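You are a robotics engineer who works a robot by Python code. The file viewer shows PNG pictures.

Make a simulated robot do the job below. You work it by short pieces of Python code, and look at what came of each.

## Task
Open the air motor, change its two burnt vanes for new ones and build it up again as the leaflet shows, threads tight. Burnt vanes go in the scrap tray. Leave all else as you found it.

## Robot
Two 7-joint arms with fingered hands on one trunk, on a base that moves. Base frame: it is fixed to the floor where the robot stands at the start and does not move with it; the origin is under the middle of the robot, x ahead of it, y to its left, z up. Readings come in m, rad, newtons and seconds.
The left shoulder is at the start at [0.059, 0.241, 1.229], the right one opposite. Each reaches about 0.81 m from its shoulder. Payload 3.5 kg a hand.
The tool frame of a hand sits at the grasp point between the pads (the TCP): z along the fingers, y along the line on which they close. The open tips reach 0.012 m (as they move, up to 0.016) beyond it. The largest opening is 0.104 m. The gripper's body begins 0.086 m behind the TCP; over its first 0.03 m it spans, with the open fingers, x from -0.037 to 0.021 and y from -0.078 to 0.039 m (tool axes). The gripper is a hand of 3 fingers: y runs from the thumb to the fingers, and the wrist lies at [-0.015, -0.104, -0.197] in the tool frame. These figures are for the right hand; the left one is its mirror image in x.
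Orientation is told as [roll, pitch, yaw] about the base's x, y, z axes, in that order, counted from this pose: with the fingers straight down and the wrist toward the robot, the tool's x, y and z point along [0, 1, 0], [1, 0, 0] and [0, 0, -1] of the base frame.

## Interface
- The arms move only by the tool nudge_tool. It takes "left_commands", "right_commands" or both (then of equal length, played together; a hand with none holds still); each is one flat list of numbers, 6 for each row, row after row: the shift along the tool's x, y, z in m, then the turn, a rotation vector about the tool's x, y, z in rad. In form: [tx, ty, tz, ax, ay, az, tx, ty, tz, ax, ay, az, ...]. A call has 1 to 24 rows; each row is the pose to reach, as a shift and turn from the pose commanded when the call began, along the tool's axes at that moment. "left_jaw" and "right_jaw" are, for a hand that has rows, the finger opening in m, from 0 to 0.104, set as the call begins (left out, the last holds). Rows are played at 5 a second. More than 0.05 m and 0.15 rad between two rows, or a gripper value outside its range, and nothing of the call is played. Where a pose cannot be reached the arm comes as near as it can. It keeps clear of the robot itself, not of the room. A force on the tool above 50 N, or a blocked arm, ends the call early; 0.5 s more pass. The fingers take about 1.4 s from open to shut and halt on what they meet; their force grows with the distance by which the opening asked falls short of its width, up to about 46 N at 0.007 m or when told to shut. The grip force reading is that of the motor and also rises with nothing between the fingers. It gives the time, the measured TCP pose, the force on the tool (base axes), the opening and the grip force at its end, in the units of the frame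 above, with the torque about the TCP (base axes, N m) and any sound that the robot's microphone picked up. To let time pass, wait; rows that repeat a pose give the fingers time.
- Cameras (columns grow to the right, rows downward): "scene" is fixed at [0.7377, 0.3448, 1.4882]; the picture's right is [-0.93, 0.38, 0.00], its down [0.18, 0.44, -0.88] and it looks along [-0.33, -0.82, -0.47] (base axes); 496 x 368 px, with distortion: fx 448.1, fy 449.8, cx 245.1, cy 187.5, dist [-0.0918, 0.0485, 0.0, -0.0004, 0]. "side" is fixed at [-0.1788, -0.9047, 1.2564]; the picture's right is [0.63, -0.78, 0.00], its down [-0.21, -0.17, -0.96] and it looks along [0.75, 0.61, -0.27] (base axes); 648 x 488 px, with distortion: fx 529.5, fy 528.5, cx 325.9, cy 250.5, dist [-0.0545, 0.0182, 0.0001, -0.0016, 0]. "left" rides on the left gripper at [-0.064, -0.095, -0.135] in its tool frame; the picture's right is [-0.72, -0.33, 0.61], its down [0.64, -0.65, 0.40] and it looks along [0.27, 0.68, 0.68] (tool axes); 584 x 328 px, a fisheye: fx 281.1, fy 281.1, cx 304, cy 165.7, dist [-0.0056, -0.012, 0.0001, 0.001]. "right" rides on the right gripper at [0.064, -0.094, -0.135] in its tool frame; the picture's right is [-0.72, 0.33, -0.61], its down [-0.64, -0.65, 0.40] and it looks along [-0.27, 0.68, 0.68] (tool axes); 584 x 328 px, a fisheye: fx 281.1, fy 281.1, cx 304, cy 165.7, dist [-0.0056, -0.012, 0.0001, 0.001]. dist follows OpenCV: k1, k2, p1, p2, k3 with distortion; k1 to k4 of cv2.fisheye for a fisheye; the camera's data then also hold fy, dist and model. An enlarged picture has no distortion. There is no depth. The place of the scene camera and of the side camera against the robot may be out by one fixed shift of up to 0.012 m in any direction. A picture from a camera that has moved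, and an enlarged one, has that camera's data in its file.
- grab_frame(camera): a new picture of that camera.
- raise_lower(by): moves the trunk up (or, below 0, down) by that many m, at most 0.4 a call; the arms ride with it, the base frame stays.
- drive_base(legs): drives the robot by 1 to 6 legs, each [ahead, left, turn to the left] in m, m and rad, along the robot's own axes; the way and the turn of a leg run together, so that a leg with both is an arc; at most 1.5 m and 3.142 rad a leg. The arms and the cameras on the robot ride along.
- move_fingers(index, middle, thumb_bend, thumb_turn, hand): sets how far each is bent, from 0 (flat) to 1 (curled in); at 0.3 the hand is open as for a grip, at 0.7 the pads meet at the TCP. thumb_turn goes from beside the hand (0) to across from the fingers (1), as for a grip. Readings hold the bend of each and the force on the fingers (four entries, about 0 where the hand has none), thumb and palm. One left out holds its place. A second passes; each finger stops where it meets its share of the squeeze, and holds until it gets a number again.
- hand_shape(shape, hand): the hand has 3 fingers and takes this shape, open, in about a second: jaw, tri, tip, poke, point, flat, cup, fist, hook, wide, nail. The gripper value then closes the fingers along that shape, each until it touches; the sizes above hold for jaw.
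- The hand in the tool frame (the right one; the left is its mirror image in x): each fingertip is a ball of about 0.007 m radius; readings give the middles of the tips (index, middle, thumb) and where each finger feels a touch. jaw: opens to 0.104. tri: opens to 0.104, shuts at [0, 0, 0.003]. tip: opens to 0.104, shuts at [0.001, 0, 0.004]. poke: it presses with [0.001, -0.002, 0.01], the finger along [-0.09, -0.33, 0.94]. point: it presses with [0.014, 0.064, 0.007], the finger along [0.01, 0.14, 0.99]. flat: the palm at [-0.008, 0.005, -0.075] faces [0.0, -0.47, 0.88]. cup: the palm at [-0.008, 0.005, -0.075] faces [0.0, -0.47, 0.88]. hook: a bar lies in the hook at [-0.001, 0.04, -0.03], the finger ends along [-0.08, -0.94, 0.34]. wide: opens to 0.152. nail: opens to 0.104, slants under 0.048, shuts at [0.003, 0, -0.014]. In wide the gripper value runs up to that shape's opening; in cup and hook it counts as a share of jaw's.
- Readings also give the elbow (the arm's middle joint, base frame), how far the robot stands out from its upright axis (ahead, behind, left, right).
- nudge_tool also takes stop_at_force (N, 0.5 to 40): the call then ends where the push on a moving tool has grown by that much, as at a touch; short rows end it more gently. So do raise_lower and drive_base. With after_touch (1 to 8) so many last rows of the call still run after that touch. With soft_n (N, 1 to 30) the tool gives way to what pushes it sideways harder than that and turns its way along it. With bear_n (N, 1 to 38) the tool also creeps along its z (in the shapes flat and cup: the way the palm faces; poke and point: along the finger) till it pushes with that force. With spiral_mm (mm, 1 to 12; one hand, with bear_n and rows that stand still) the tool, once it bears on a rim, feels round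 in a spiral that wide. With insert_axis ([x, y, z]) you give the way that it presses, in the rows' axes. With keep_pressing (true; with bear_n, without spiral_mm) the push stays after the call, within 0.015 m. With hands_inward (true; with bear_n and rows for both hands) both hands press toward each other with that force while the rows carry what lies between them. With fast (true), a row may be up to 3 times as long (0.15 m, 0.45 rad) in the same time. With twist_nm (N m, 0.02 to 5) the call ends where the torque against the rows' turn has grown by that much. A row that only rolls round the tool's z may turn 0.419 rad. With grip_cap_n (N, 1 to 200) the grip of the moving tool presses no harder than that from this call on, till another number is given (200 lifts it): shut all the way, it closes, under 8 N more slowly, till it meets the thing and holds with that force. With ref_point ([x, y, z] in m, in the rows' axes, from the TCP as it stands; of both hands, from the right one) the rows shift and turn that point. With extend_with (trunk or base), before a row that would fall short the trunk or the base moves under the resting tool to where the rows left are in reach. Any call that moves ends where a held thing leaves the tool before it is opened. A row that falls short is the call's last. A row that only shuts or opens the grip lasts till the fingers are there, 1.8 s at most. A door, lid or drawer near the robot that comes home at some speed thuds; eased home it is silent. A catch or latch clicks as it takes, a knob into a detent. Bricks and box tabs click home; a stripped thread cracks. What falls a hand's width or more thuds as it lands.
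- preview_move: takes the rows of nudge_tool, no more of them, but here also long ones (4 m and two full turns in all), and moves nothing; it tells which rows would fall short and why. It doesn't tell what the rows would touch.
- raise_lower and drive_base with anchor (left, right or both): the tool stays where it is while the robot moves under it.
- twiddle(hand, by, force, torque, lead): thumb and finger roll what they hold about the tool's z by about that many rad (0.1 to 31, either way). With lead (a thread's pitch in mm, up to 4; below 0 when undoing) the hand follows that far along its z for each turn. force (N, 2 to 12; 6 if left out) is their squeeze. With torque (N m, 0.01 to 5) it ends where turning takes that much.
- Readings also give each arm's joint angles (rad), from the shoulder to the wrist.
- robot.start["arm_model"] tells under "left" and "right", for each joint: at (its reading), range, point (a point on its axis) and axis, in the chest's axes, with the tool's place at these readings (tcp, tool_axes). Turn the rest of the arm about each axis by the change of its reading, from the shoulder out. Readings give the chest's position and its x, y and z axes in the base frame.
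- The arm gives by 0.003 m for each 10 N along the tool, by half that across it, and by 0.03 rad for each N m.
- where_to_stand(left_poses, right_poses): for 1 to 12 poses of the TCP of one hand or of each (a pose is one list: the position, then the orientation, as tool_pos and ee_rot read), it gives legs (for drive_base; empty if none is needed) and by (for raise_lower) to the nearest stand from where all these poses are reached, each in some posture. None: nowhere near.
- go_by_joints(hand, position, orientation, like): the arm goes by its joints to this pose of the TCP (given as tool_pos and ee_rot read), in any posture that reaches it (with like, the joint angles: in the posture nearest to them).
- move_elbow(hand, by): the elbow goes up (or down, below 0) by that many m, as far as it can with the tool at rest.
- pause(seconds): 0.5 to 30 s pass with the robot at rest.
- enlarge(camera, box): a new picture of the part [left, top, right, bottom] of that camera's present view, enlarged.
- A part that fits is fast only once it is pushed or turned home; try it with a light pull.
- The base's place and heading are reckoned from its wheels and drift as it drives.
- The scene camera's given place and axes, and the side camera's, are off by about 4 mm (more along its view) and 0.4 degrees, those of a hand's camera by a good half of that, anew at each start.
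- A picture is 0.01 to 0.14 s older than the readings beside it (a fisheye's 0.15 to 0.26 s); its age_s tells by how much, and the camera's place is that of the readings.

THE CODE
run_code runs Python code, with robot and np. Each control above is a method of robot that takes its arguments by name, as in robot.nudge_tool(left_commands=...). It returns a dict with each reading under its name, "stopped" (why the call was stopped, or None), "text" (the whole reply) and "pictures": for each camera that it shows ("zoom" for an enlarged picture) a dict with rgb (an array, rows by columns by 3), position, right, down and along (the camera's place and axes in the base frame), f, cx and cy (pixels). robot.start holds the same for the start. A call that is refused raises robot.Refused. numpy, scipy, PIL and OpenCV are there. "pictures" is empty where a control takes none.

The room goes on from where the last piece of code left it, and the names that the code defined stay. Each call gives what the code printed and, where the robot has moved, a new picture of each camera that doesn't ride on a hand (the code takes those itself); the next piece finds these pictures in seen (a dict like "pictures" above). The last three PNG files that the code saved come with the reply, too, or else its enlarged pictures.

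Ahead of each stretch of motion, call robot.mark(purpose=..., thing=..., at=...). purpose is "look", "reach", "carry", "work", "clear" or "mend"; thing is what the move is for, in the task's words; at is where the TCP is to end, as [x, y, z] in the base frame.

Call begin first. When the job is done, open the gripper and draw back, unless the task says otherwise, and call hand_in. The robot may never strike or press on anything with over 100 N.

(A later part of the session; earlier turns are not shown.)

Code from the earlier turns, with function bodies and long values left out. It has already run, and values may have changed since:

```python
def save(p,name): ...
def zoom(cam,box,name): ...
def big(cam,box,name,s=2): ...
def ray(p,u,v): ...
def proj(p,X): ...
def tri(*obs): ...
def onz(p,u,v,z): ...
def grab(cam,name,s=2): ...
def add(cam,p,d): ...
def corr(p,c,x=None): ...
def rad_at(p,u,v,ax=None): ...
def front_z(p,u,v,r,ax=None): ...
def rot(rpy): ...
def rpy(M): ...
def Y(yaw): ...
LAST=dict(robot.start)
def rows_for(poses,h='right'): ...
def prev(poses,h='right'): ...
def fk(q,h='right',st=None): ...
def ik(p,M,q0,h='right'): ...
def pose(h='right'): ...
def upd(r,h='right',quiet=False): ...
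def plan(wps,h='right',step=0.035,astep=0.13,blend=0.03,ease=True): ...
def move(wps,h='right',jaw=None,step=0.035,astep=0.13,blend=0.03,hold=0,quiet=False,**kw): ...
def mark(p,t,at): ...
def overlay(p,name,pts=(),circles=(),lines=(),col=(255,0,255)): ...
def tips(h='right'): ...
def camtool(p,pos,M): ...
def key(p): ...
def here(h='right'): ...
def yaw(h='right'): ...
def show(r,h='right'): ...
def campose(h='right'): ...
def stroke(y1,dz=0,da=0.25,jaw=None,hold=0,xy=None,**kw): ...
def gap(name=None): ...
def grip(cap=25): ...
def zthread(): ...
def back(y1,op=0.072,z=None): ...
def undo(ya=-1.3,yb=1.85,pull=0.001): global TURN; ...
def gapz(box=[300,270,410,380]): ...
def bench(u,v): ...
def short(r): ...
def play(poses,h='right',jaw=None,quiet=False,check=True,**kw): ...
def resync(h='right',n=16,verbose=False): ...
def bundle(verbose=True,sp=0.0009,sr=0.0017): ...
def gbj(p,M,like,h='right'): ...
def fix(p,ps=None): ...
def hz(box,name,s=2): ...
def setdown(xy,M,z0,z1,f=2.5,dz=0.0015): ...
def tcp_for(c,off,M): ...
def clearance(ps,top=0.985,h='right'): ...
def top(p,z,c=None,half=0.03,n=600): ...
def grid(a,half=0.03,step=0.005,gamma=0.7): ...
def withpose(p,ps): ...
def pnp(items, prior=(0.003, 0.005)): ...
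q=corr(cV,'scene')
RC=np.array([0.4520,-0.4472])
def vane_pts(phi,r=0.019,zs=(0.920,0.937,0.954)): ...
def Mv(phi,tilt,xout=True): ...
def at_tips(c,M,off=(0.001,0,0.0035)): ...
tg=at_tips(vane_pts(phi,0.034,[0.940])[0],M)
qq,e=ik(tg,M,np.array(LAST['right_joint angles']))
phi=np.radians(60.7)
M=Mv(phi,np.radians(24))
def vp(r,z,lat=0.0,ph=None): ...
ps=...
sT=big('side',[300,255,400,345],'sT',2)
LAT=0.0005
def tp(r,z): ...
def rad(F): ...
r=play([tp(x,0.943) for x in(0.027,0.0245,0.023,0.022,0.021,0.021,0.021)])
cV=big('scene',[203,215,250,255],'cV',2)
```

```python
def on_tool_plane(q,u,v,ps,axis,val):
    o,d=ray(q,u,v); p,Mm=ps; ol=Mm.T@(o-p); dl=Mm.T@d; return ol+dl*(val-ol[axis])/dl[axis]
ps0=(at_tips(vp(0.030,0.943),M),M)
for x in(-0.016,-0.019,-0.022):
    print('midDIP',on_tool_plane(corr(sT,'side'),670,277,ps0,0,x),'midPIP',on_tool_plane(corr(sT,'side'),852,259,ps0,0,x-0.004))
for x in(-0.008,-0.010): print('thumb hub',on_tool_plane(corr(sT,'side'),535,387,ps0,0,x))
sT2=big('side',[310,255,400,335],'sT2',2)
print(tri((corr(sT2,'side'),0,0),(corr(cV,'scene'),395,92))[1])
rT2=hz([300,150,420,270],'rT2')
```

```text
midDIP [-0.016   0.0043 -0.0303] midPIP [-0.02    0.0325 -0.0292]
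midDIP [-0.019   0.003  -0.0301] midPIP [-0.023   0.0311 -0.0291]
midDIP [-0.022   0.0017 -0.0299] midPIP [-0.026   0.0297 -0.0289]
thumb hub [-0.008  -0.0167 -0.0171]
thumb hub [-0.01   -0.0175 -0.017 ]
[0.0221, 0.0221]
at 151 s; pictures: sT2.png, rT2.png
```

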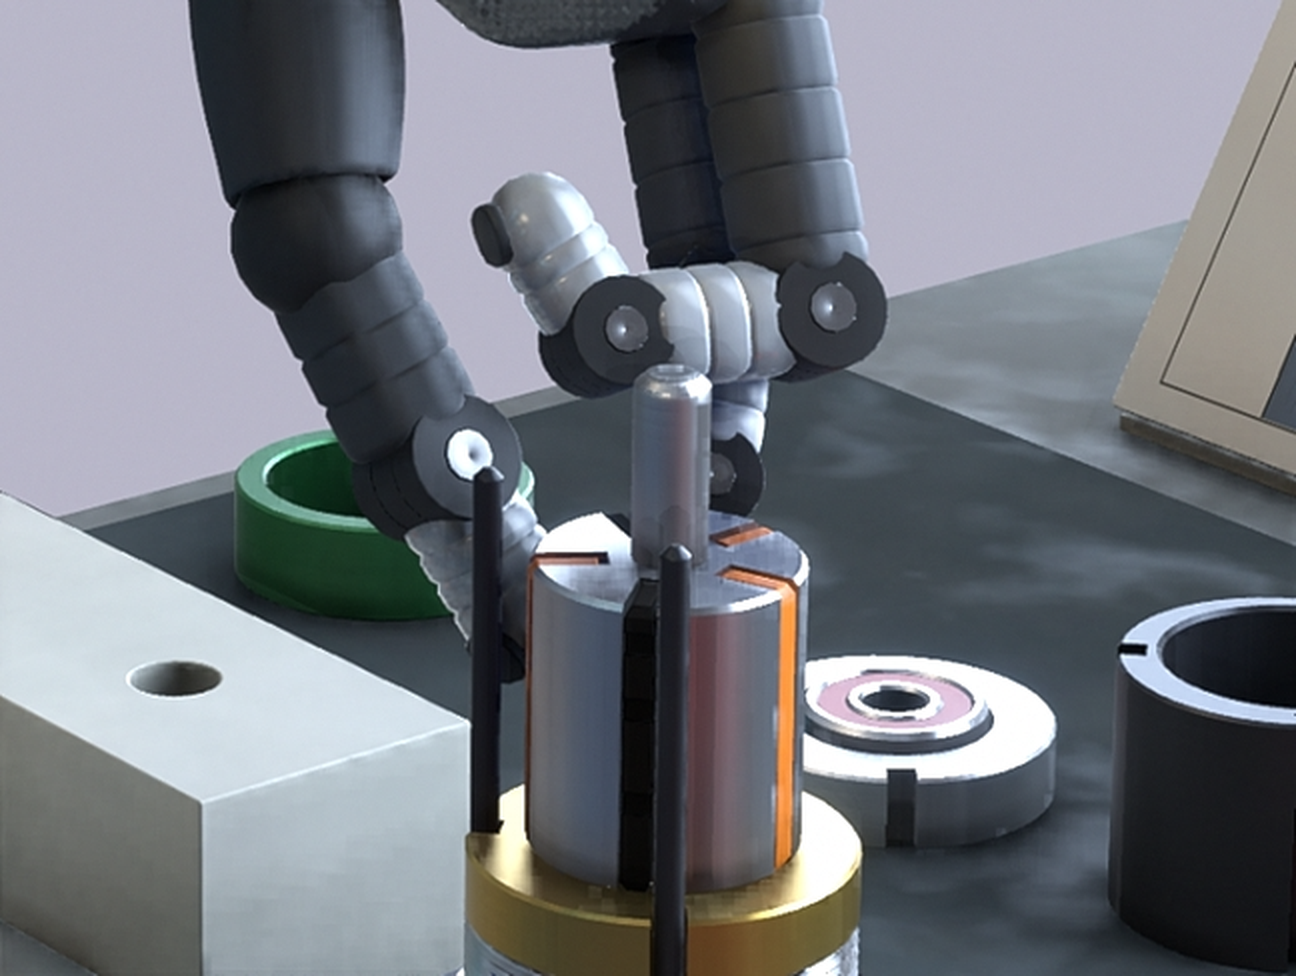

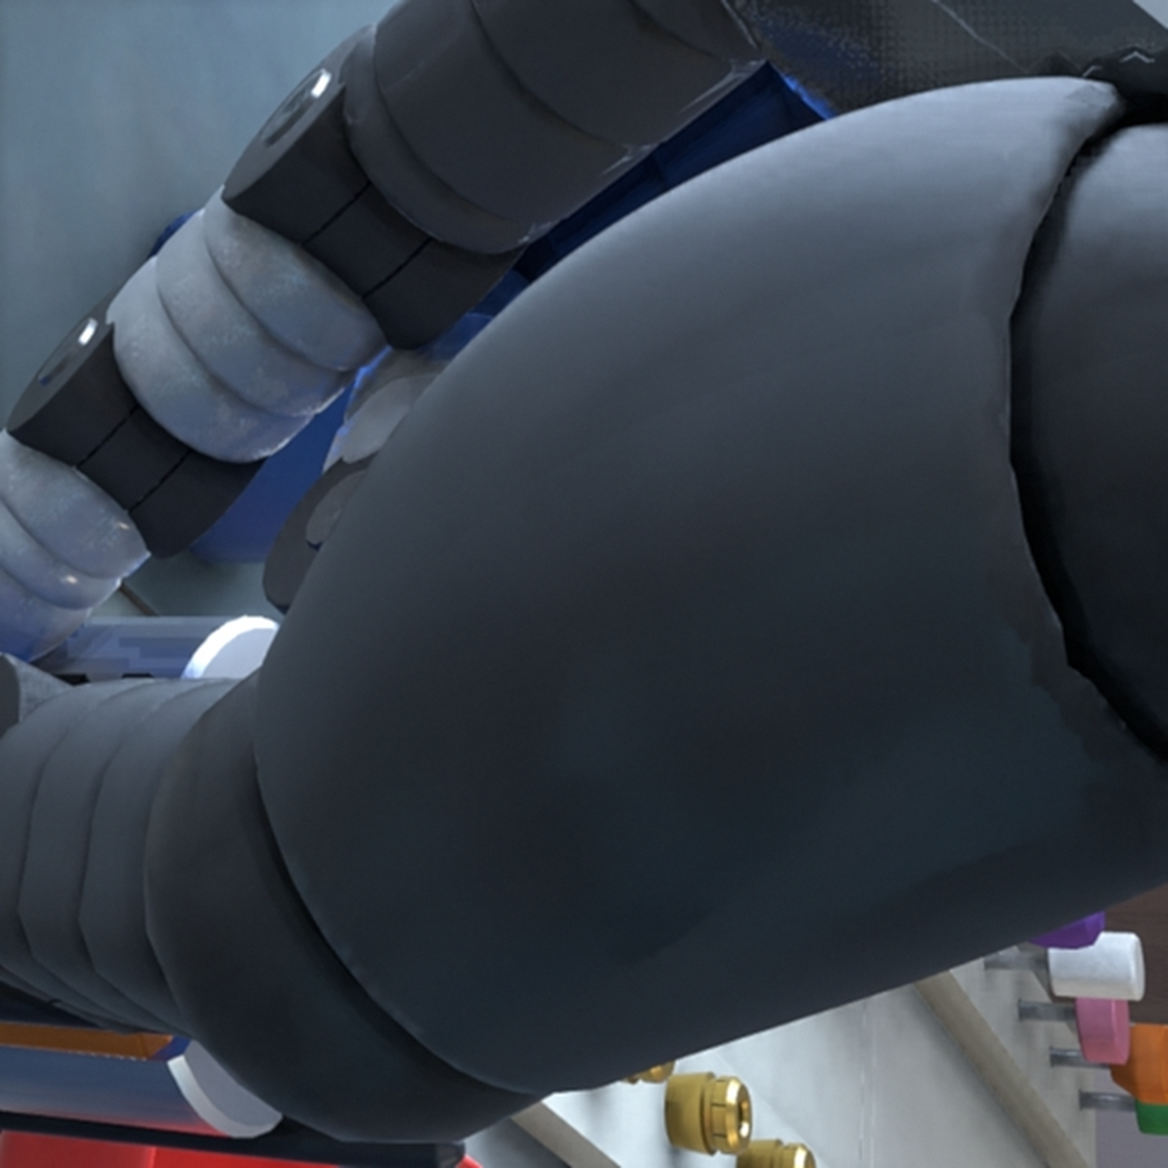

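```python
def tp(r,z,t=7,lat=None,xout=True):
    Mm=Mv(phi,np.radians(t),xout); return (at_tips(vp(r,z,LAT if lat is None else lat),Mm),Mm)
r=play([tp(0.024,0.944,22),tp(0.026,0.947,17),tp(0.026,0.950,11),tp(0.0245,0.952,7),tp(0.0225,0.952),tp(0.021,0.952),tp(0.020,0.952),tp(0.020,0.952),tp(0.020,0.952)]); print(r['right_fingertips'],rad(r['right_mean force']))
cV=big('scene',[203,205,250,250],'cV',2)
sT2=big('side',[320,262,395,330],'sT2',2)
```

```text
t 153.2 stop None | pos [0.4612, -0.4291, 0.9567] rot [-0.124, 0.002, -0.513] F [1.04, 2.14, -0.2] T [0.0, -0.03, -0.01] w 0.0075 g 10.3 ff [0.0, 0.0, 0.1, 0.0, 0.0, 0.1]
[[0.0019, 0.0064, 0.0024], [-0.0081, -0.0027, -0.0489], [0.0019, -0.0049, 0.001]] [ 2.38  0.14 -0.2 ]
at 153 s; pictures: scene, side, cV.png, sT2.png
```

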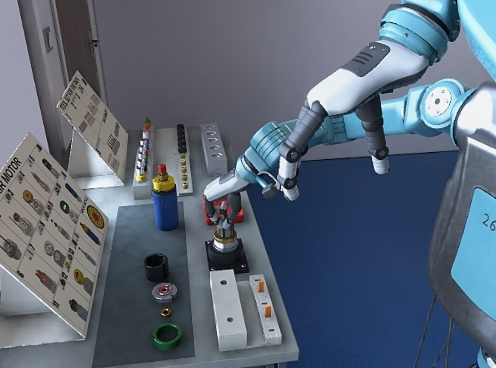

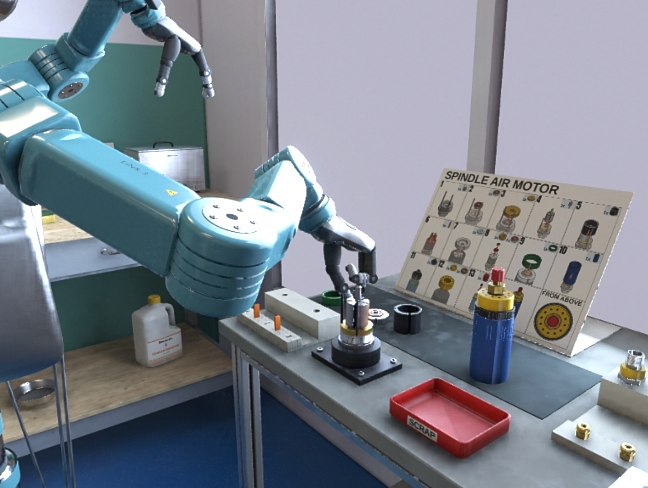

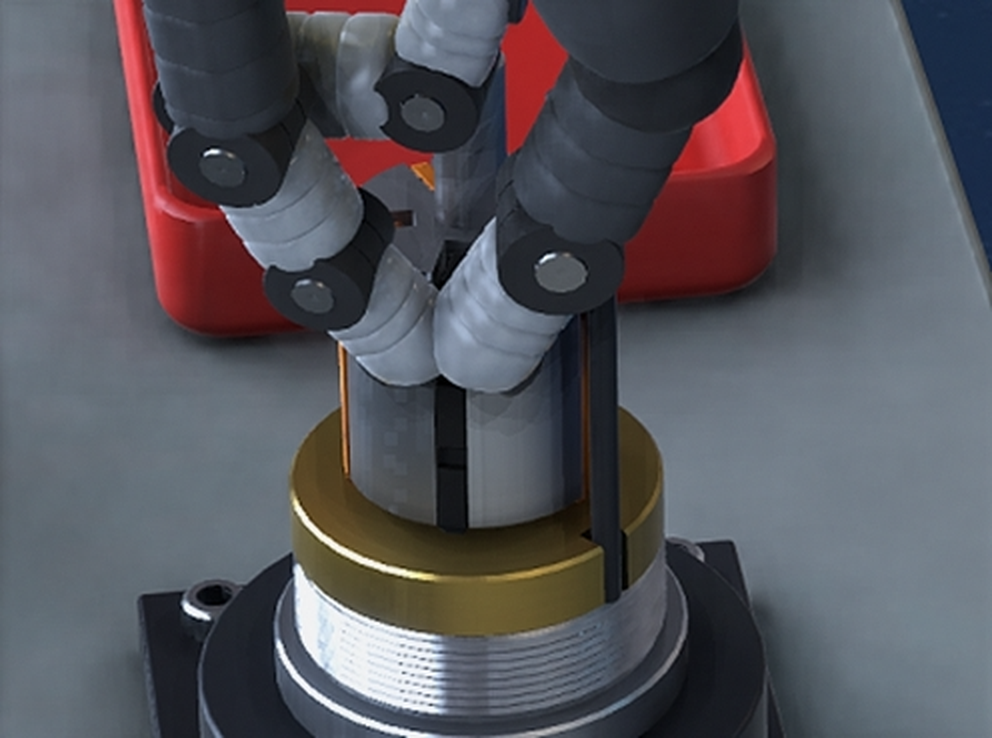

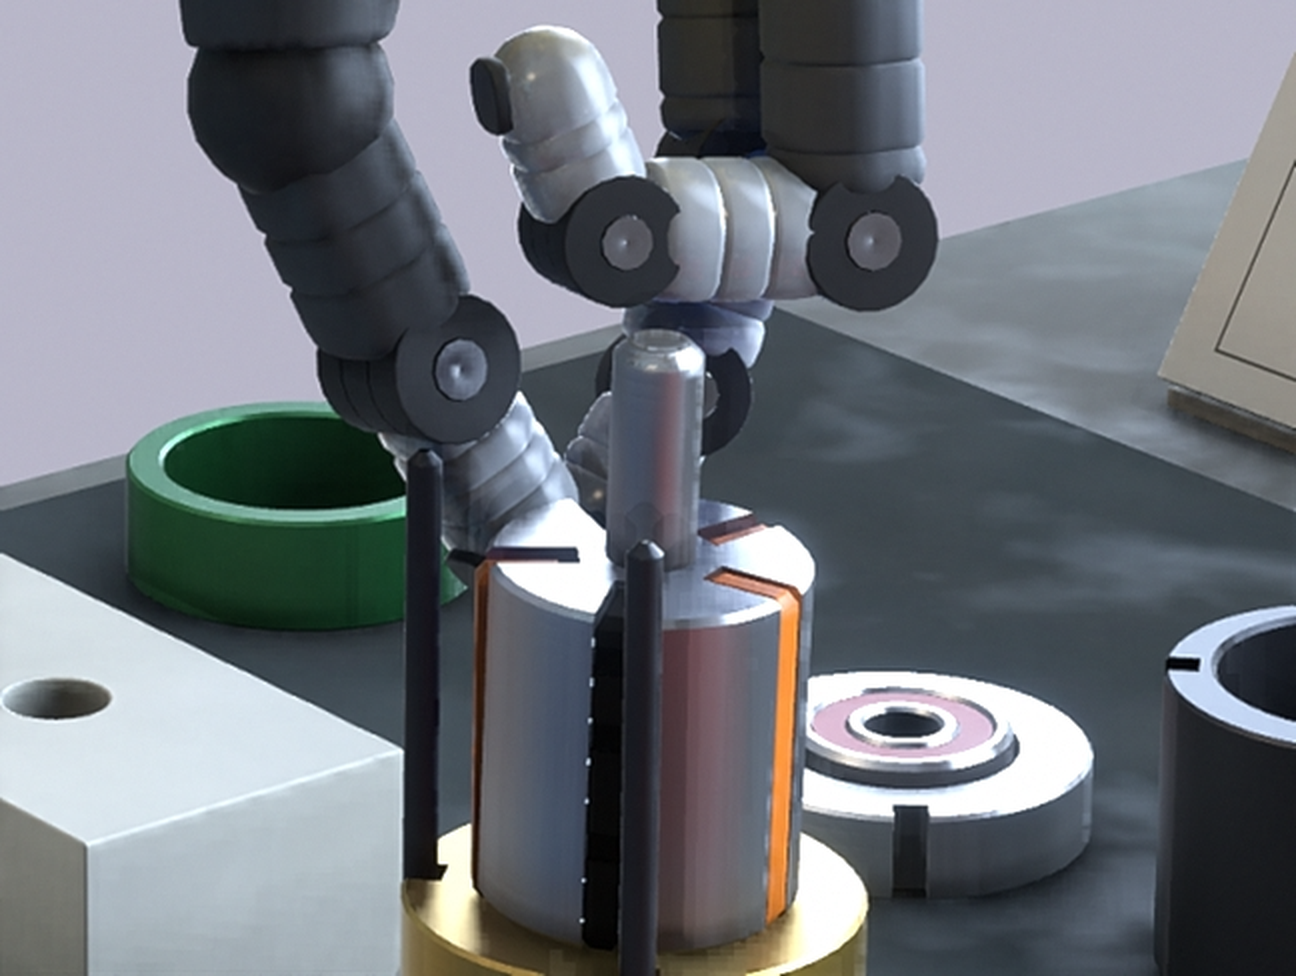

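```python
r=upd(robot.pause(seconds=0.5)); print(r['text'][r['text'].find('right_tool_pos'):r['text'].find('trunk travel')])
cV=big('scene',[210,207,242,237],'cV',2)
rT=hz([255,190,335,270],'rT')
```

```text
t 153.8 stop None | pos [0.4612, -0.4291, 0.9567] rot [-0.124, 0.002, -0.511] F [1.45, 2.31, 0.17] T [0.0, -0.02, 0.04] w 0.0073 g 10.7 ff [0.1, 0.0, 0.0, 0.0, 0.0, 0.1]
right_tool_pos: [0.4612, -0.4291, 0.9567]
right_ee_rot: [-0.124, 0.002, -0.511]
right_contact_force: [1.3, 2.5, -0.3]
right_mean force: [1.45, 2.31, 0.17]
right_ft_torque: [0.0, -0.02, 0.04]
right_grip_width: 0.0073
right_grasp_force: 10.7
right_shape: tip
right_bend: [0.71, 0.97, 0.68, 1.0]
right_finger forces: [0.1, 0.0, 0.0, 0.0, 0.0, 0.1]
right_fingertips: [[0.0014, 0.0047, 0.0016], [-0.0081, -0.0026, -0.0541], [0.0019, -0.0049, 0.001]]
right_joint angles: [0.511, 1.145, -0.431, 2.054, 0.597, -1.555, 1.042]
right_elbow: [0.1376, -0.5126, 1.1149]
at 154 s; pictures: scene, side, cV.png, rT.png
```

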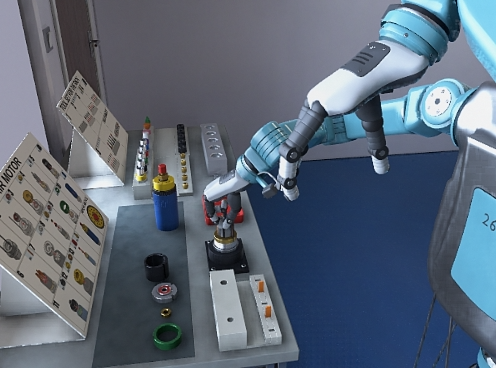

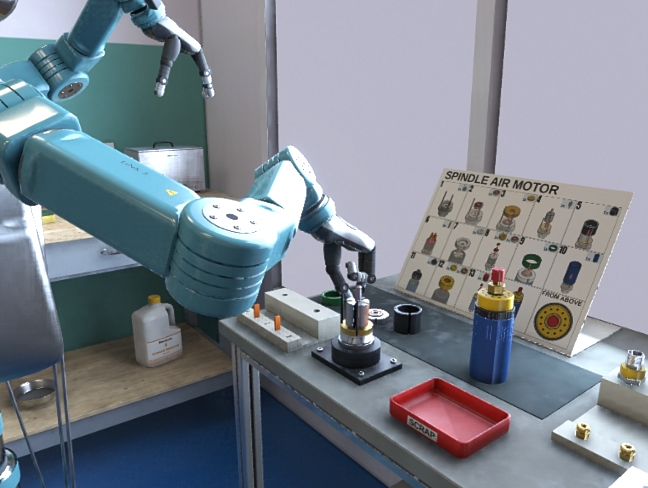

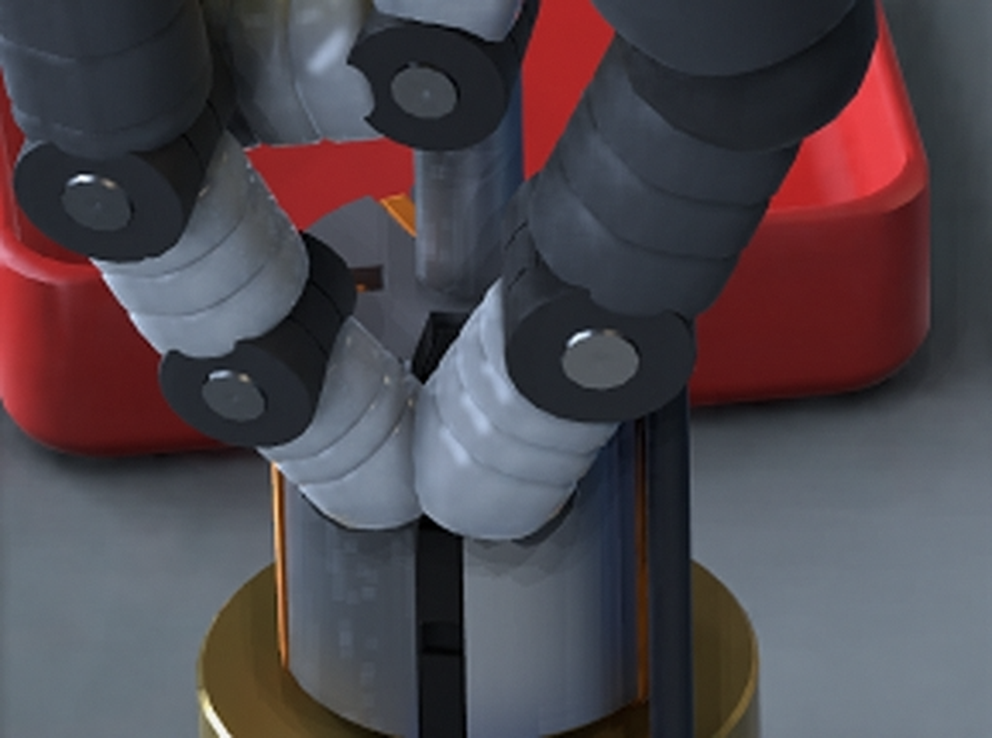

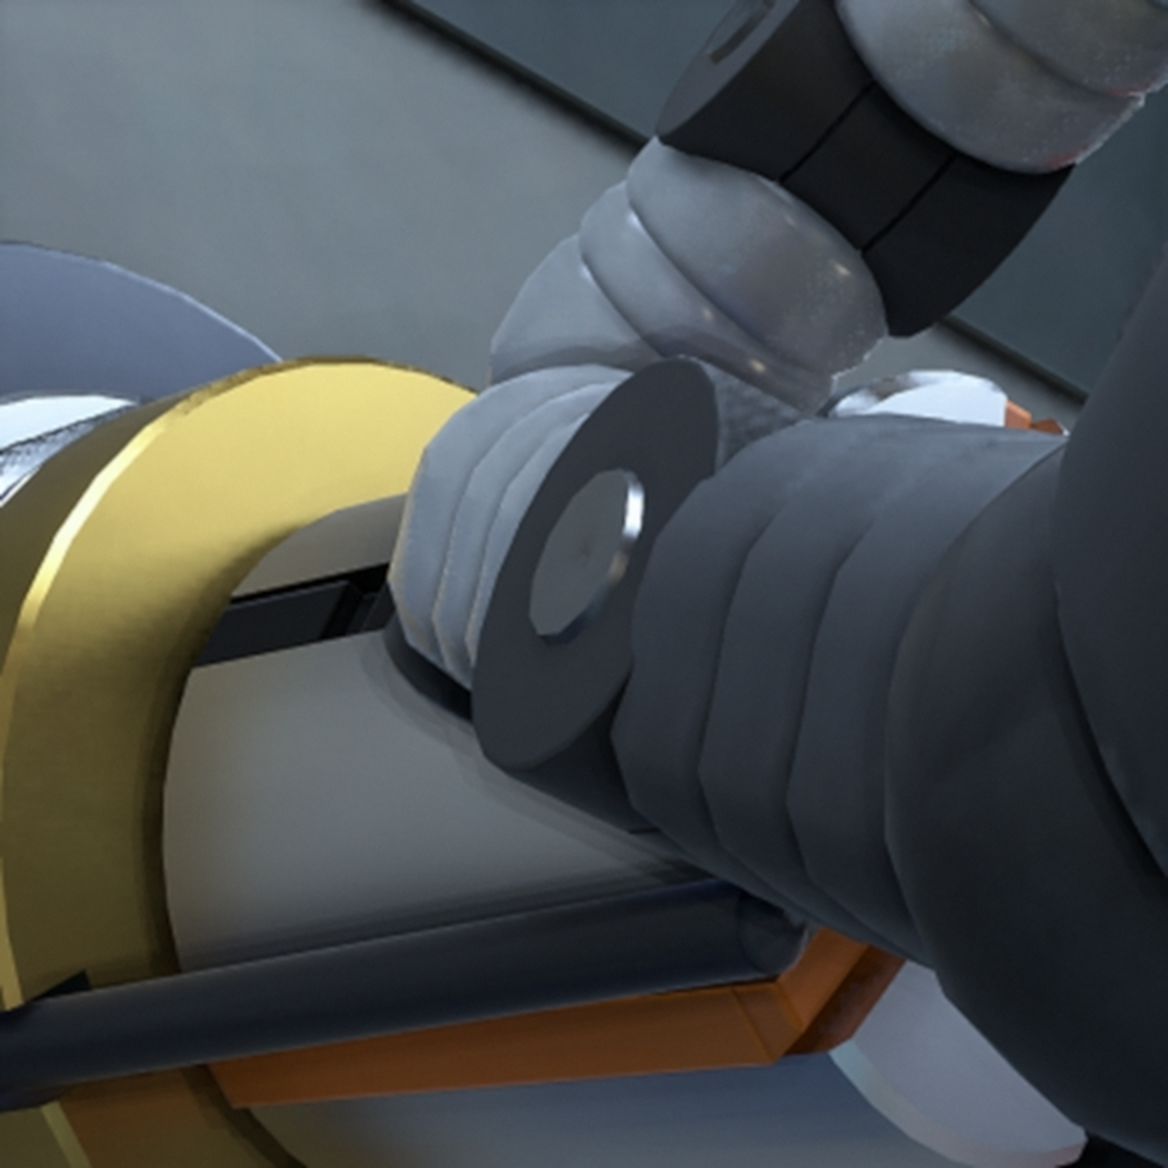

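```python
r=play([tp(x,0.952) for x in(0.021,0.022,0.023,0.0245,0.026,0.026,0.026)]); print(r['right_fingertips'],rad(r['right_mean force']))
cV=big('scene',[205,205,250,250],'cV',2)
rT=hz([245,185,345,285],'rT')
sT2=big('side',[320,262,395,330],'sT2',2)
```

```text
t 155.5 stop stopped in row 7 (right hand): the held thing left the tool; the commanded pose is now the measured one | pos [0.4637, -0.4259, 0.9563] rot [-0.124, 0.002, -0.513] F [-0.26, 0.14, 0.42] T [0.02, -0.01, 0.03] w 0.0046 g 0.2 ff [0.0, 0.0, 0.0, 0.1, 0.0, 0.1]
    {'stopped in row 7 (right hand)': 'the held thing left the tool; the commanded pose is now the measured one'}
   cmd (array([ 0.464 , -0.4259,  0.9561]), array([-0.1248,  0.0026, -0.5137]))
[[0.0008, 0.0098, 0.0038], [-0.0089, -0.0043, -0.0504], [-0.0001, -0.0096, 0.0037]] [-0.01  0.3   0.42]
at 155 s; pictures: scene, side, cV.png, rT.png, sT2.png
```

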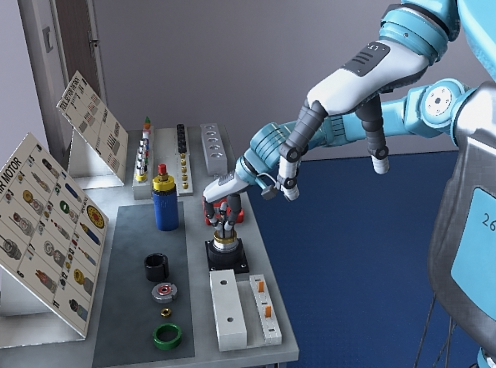

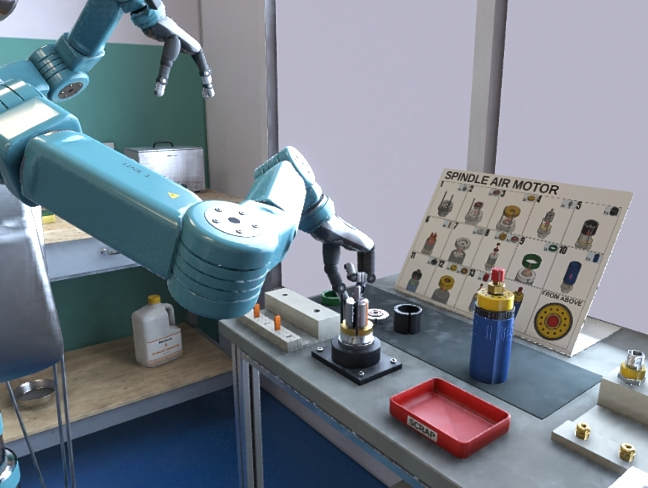

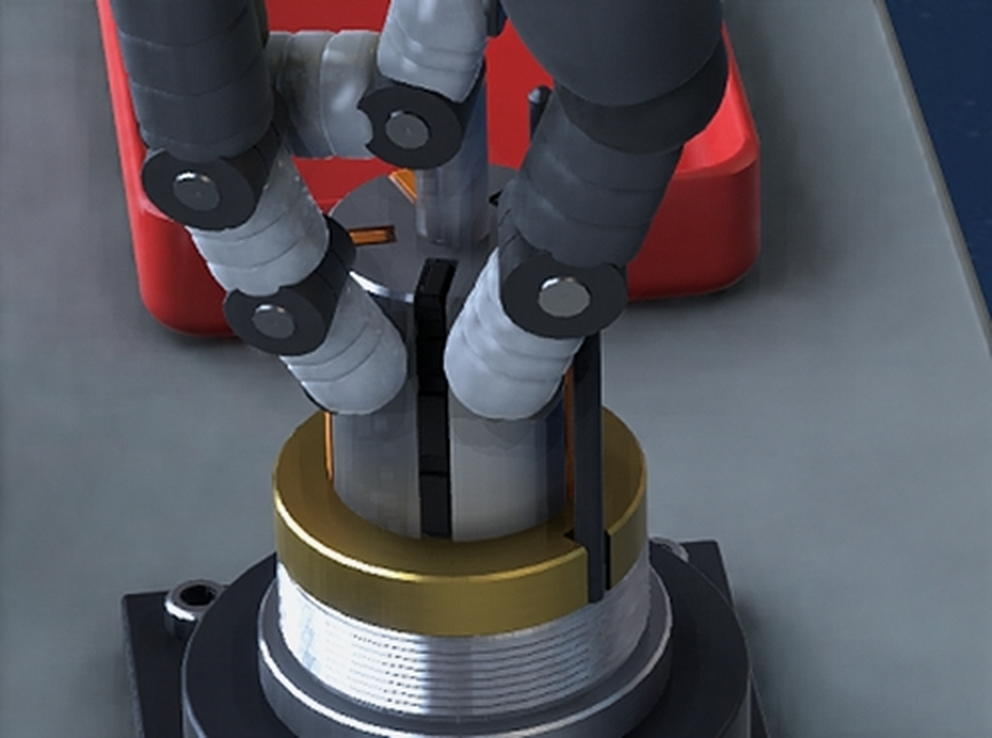

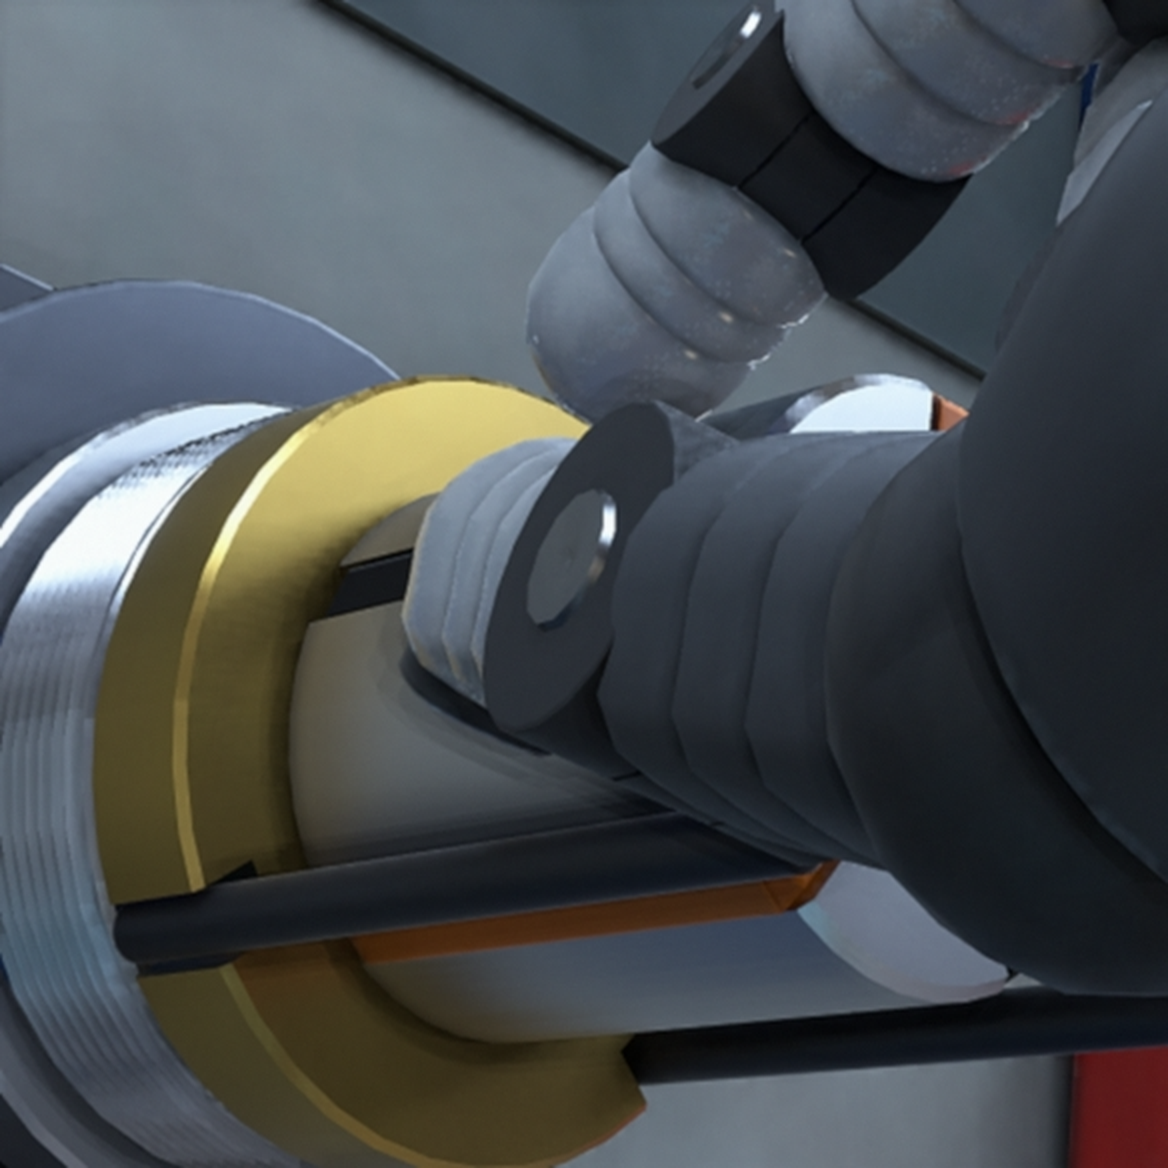

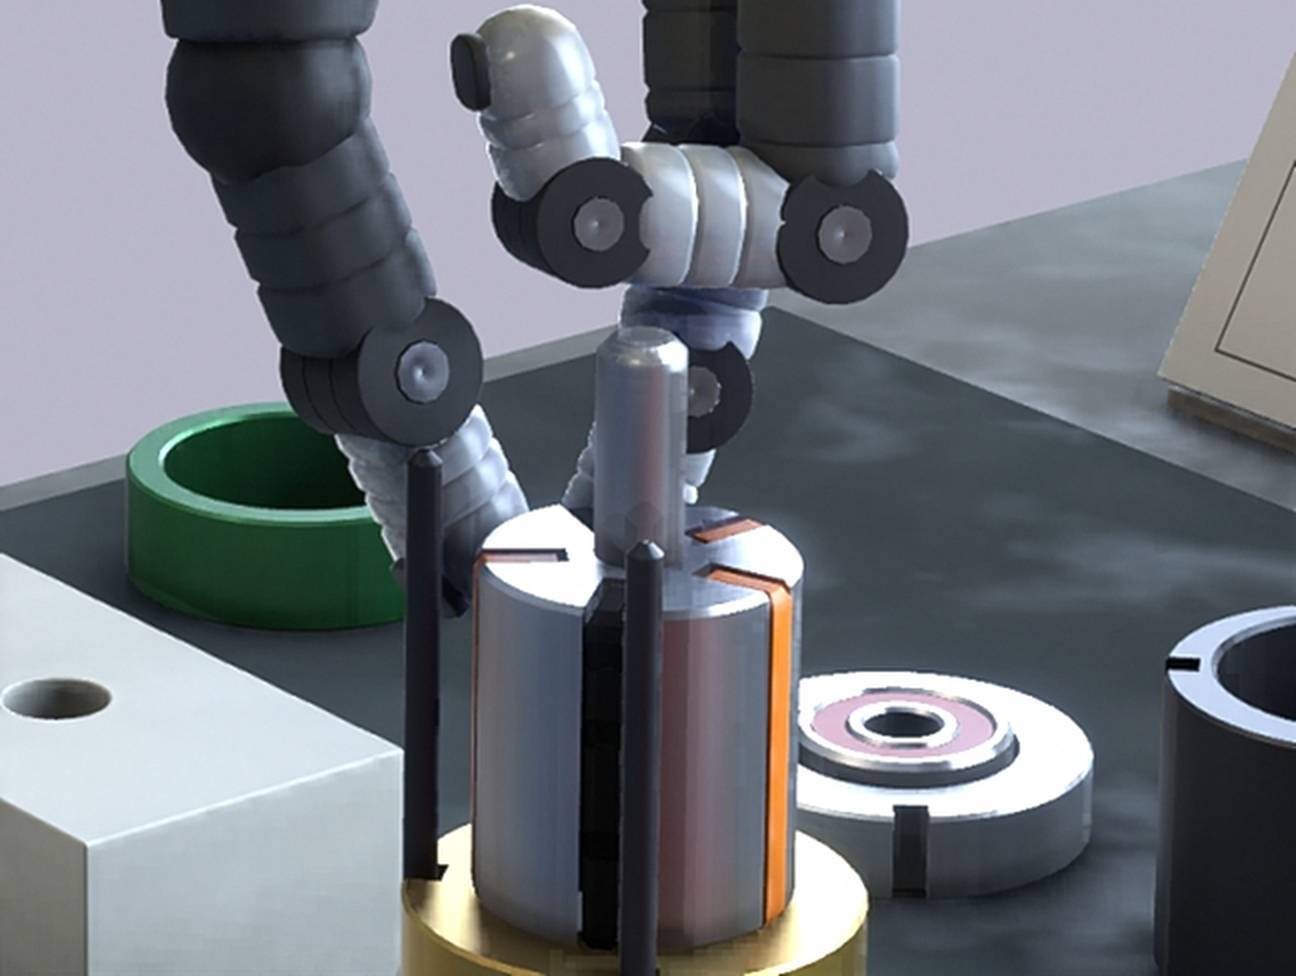

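```python
mark('work','burnt vane',tp(0.019,0.952,3)[0])
r=play([tp(0.0255,0.952,6),tp(0.0255,0.952,4)]+[tp(x,0.952,3) for x in(0.024,0.022,0.0205,0.019,0.0185,0.0185,0.0185)],jaw=0.009,grip_cap_n=1); print(r['right_fingertips'],rad(r['right_mean force']))
cV=big('scene',[205,205,250,250],'cV',2)
rT=hz([245,185,345,285],'rT')
sT2=big('side',[320,262,395,330],'sT2',2)
```

```text
t 157.7 stop None | pos [0.4609, -0.4307, 0.956] rot [-0.053, 0.0, -0.511] F [1.73, 4.22, 1.49] T [-0.05, 0.02, -0.07] w 0.0073 g 0.1 ff [1.1, 0.0, 0.0, 0.0, 4.0, 0.0]
    {'right_touch': [[-0.0041, 0.0079, 0.0051], None, [-0.0045, -0.0178, -0.0003]]}
[[0.0006, 0.0118, 0.0038], [-0.0085, -0.0046, -0.0468], [0.0011, -0.0127, 0.0026]] [4.53 0.56 1.49]
at 158 s; pictures: scene, side, cV.png, rT.png, sT2.png
```

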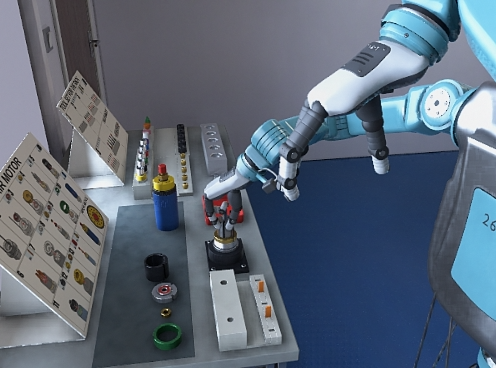

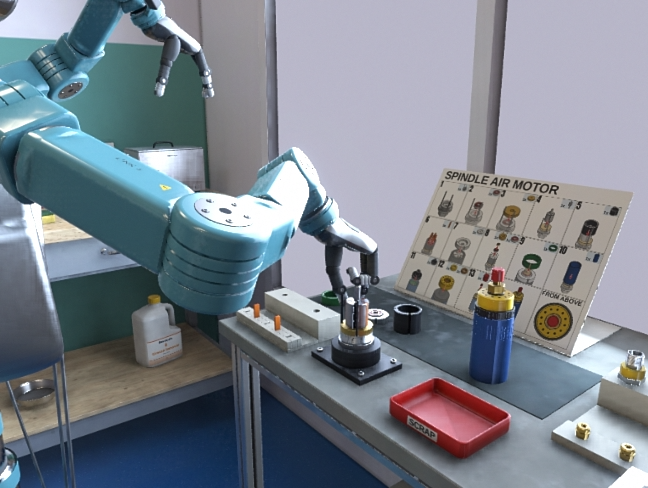

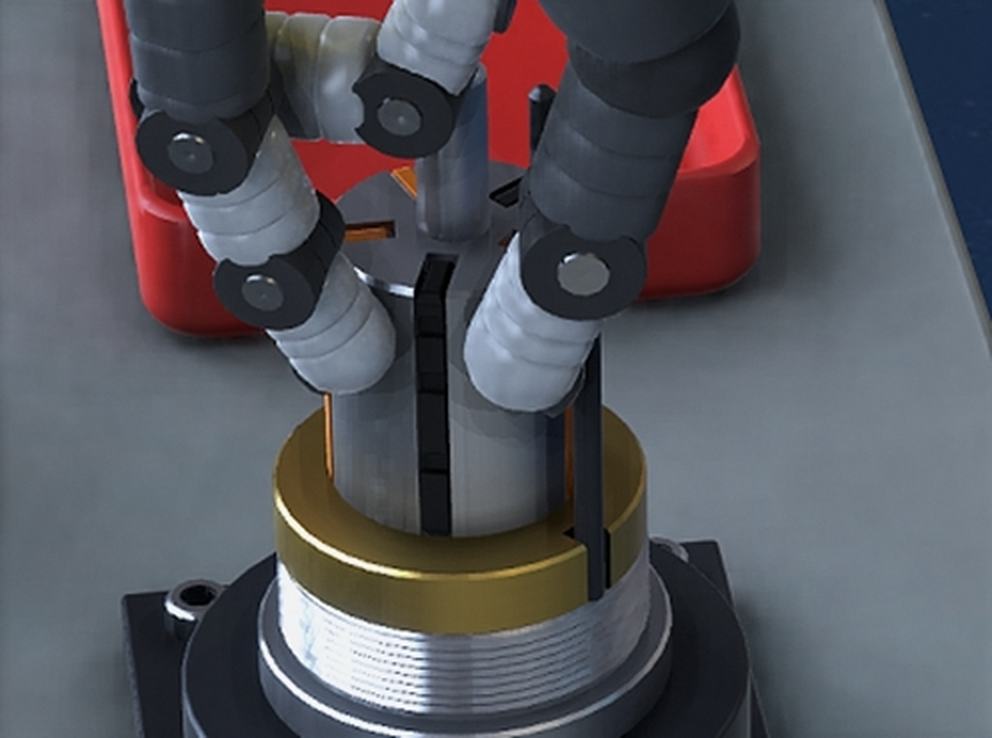

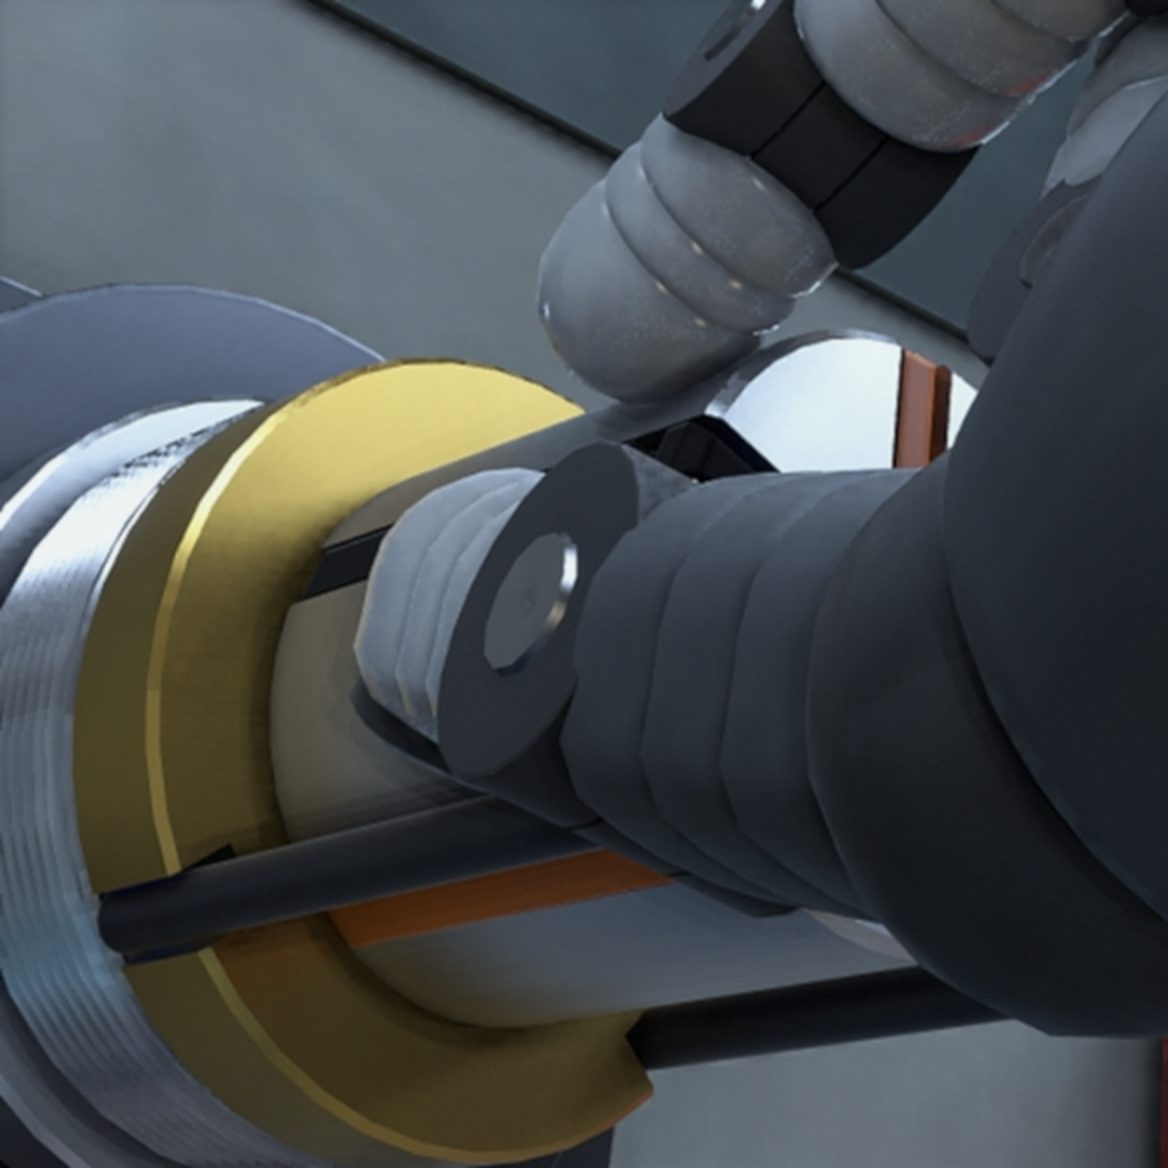

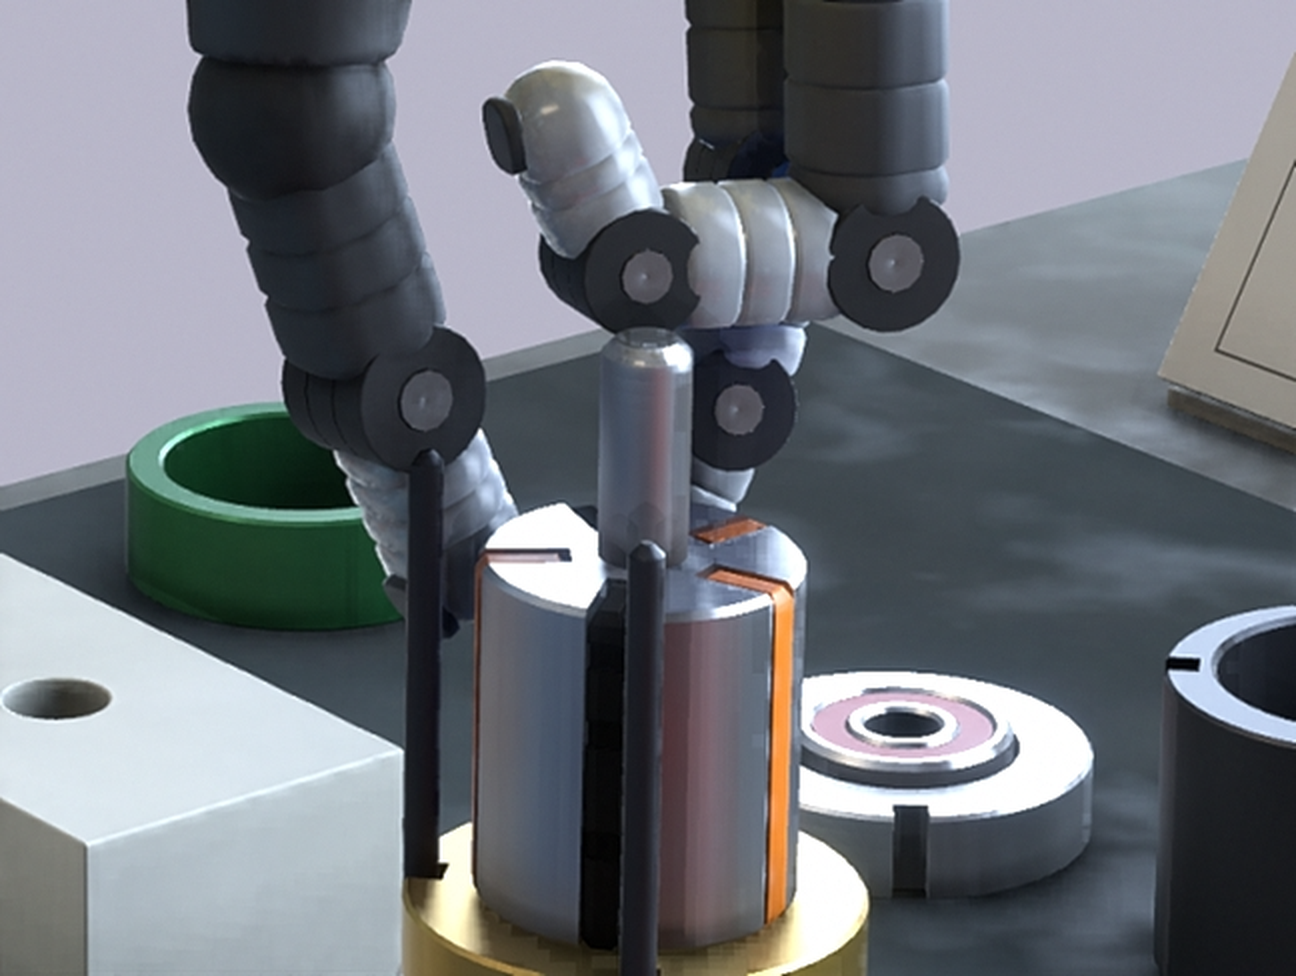

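```python
r=play([here()]*6,jaw=0.0,grip_cap_n=4); print(r['right_fingertips'],rad(r['right_mean force']))
cV=big('scene',[205,205,250,250],'cV',2)
sT2=big('side',[320,262,395,330],'sT2',2)
```

```text
t 159.2 stop None | pos [0.4609, -0.4319, 0.9556] rot [-0.055, 0.002, -0.511] F [1.67, 3.34, 0.55] T [0.0, -0.03, -0.01] w 0.0055 g 4.4 ff [2.1, 0.1, 0.0, 0.1, 2.7, 0.0]
    {'right_touch': [[-0.0027, 0.0036, 0.004], None, [-0.0032, -0.0051, 0.0024]]}
[[0.0006, 0.0064, 0.0025], [-0.0086, -0.0027, -0.0544], [0.0019, -0.0069, 0.0017]] [3.73 0.18 0.55]
at 159 s; pictures: scene, side, cV.png, sT2.png
```

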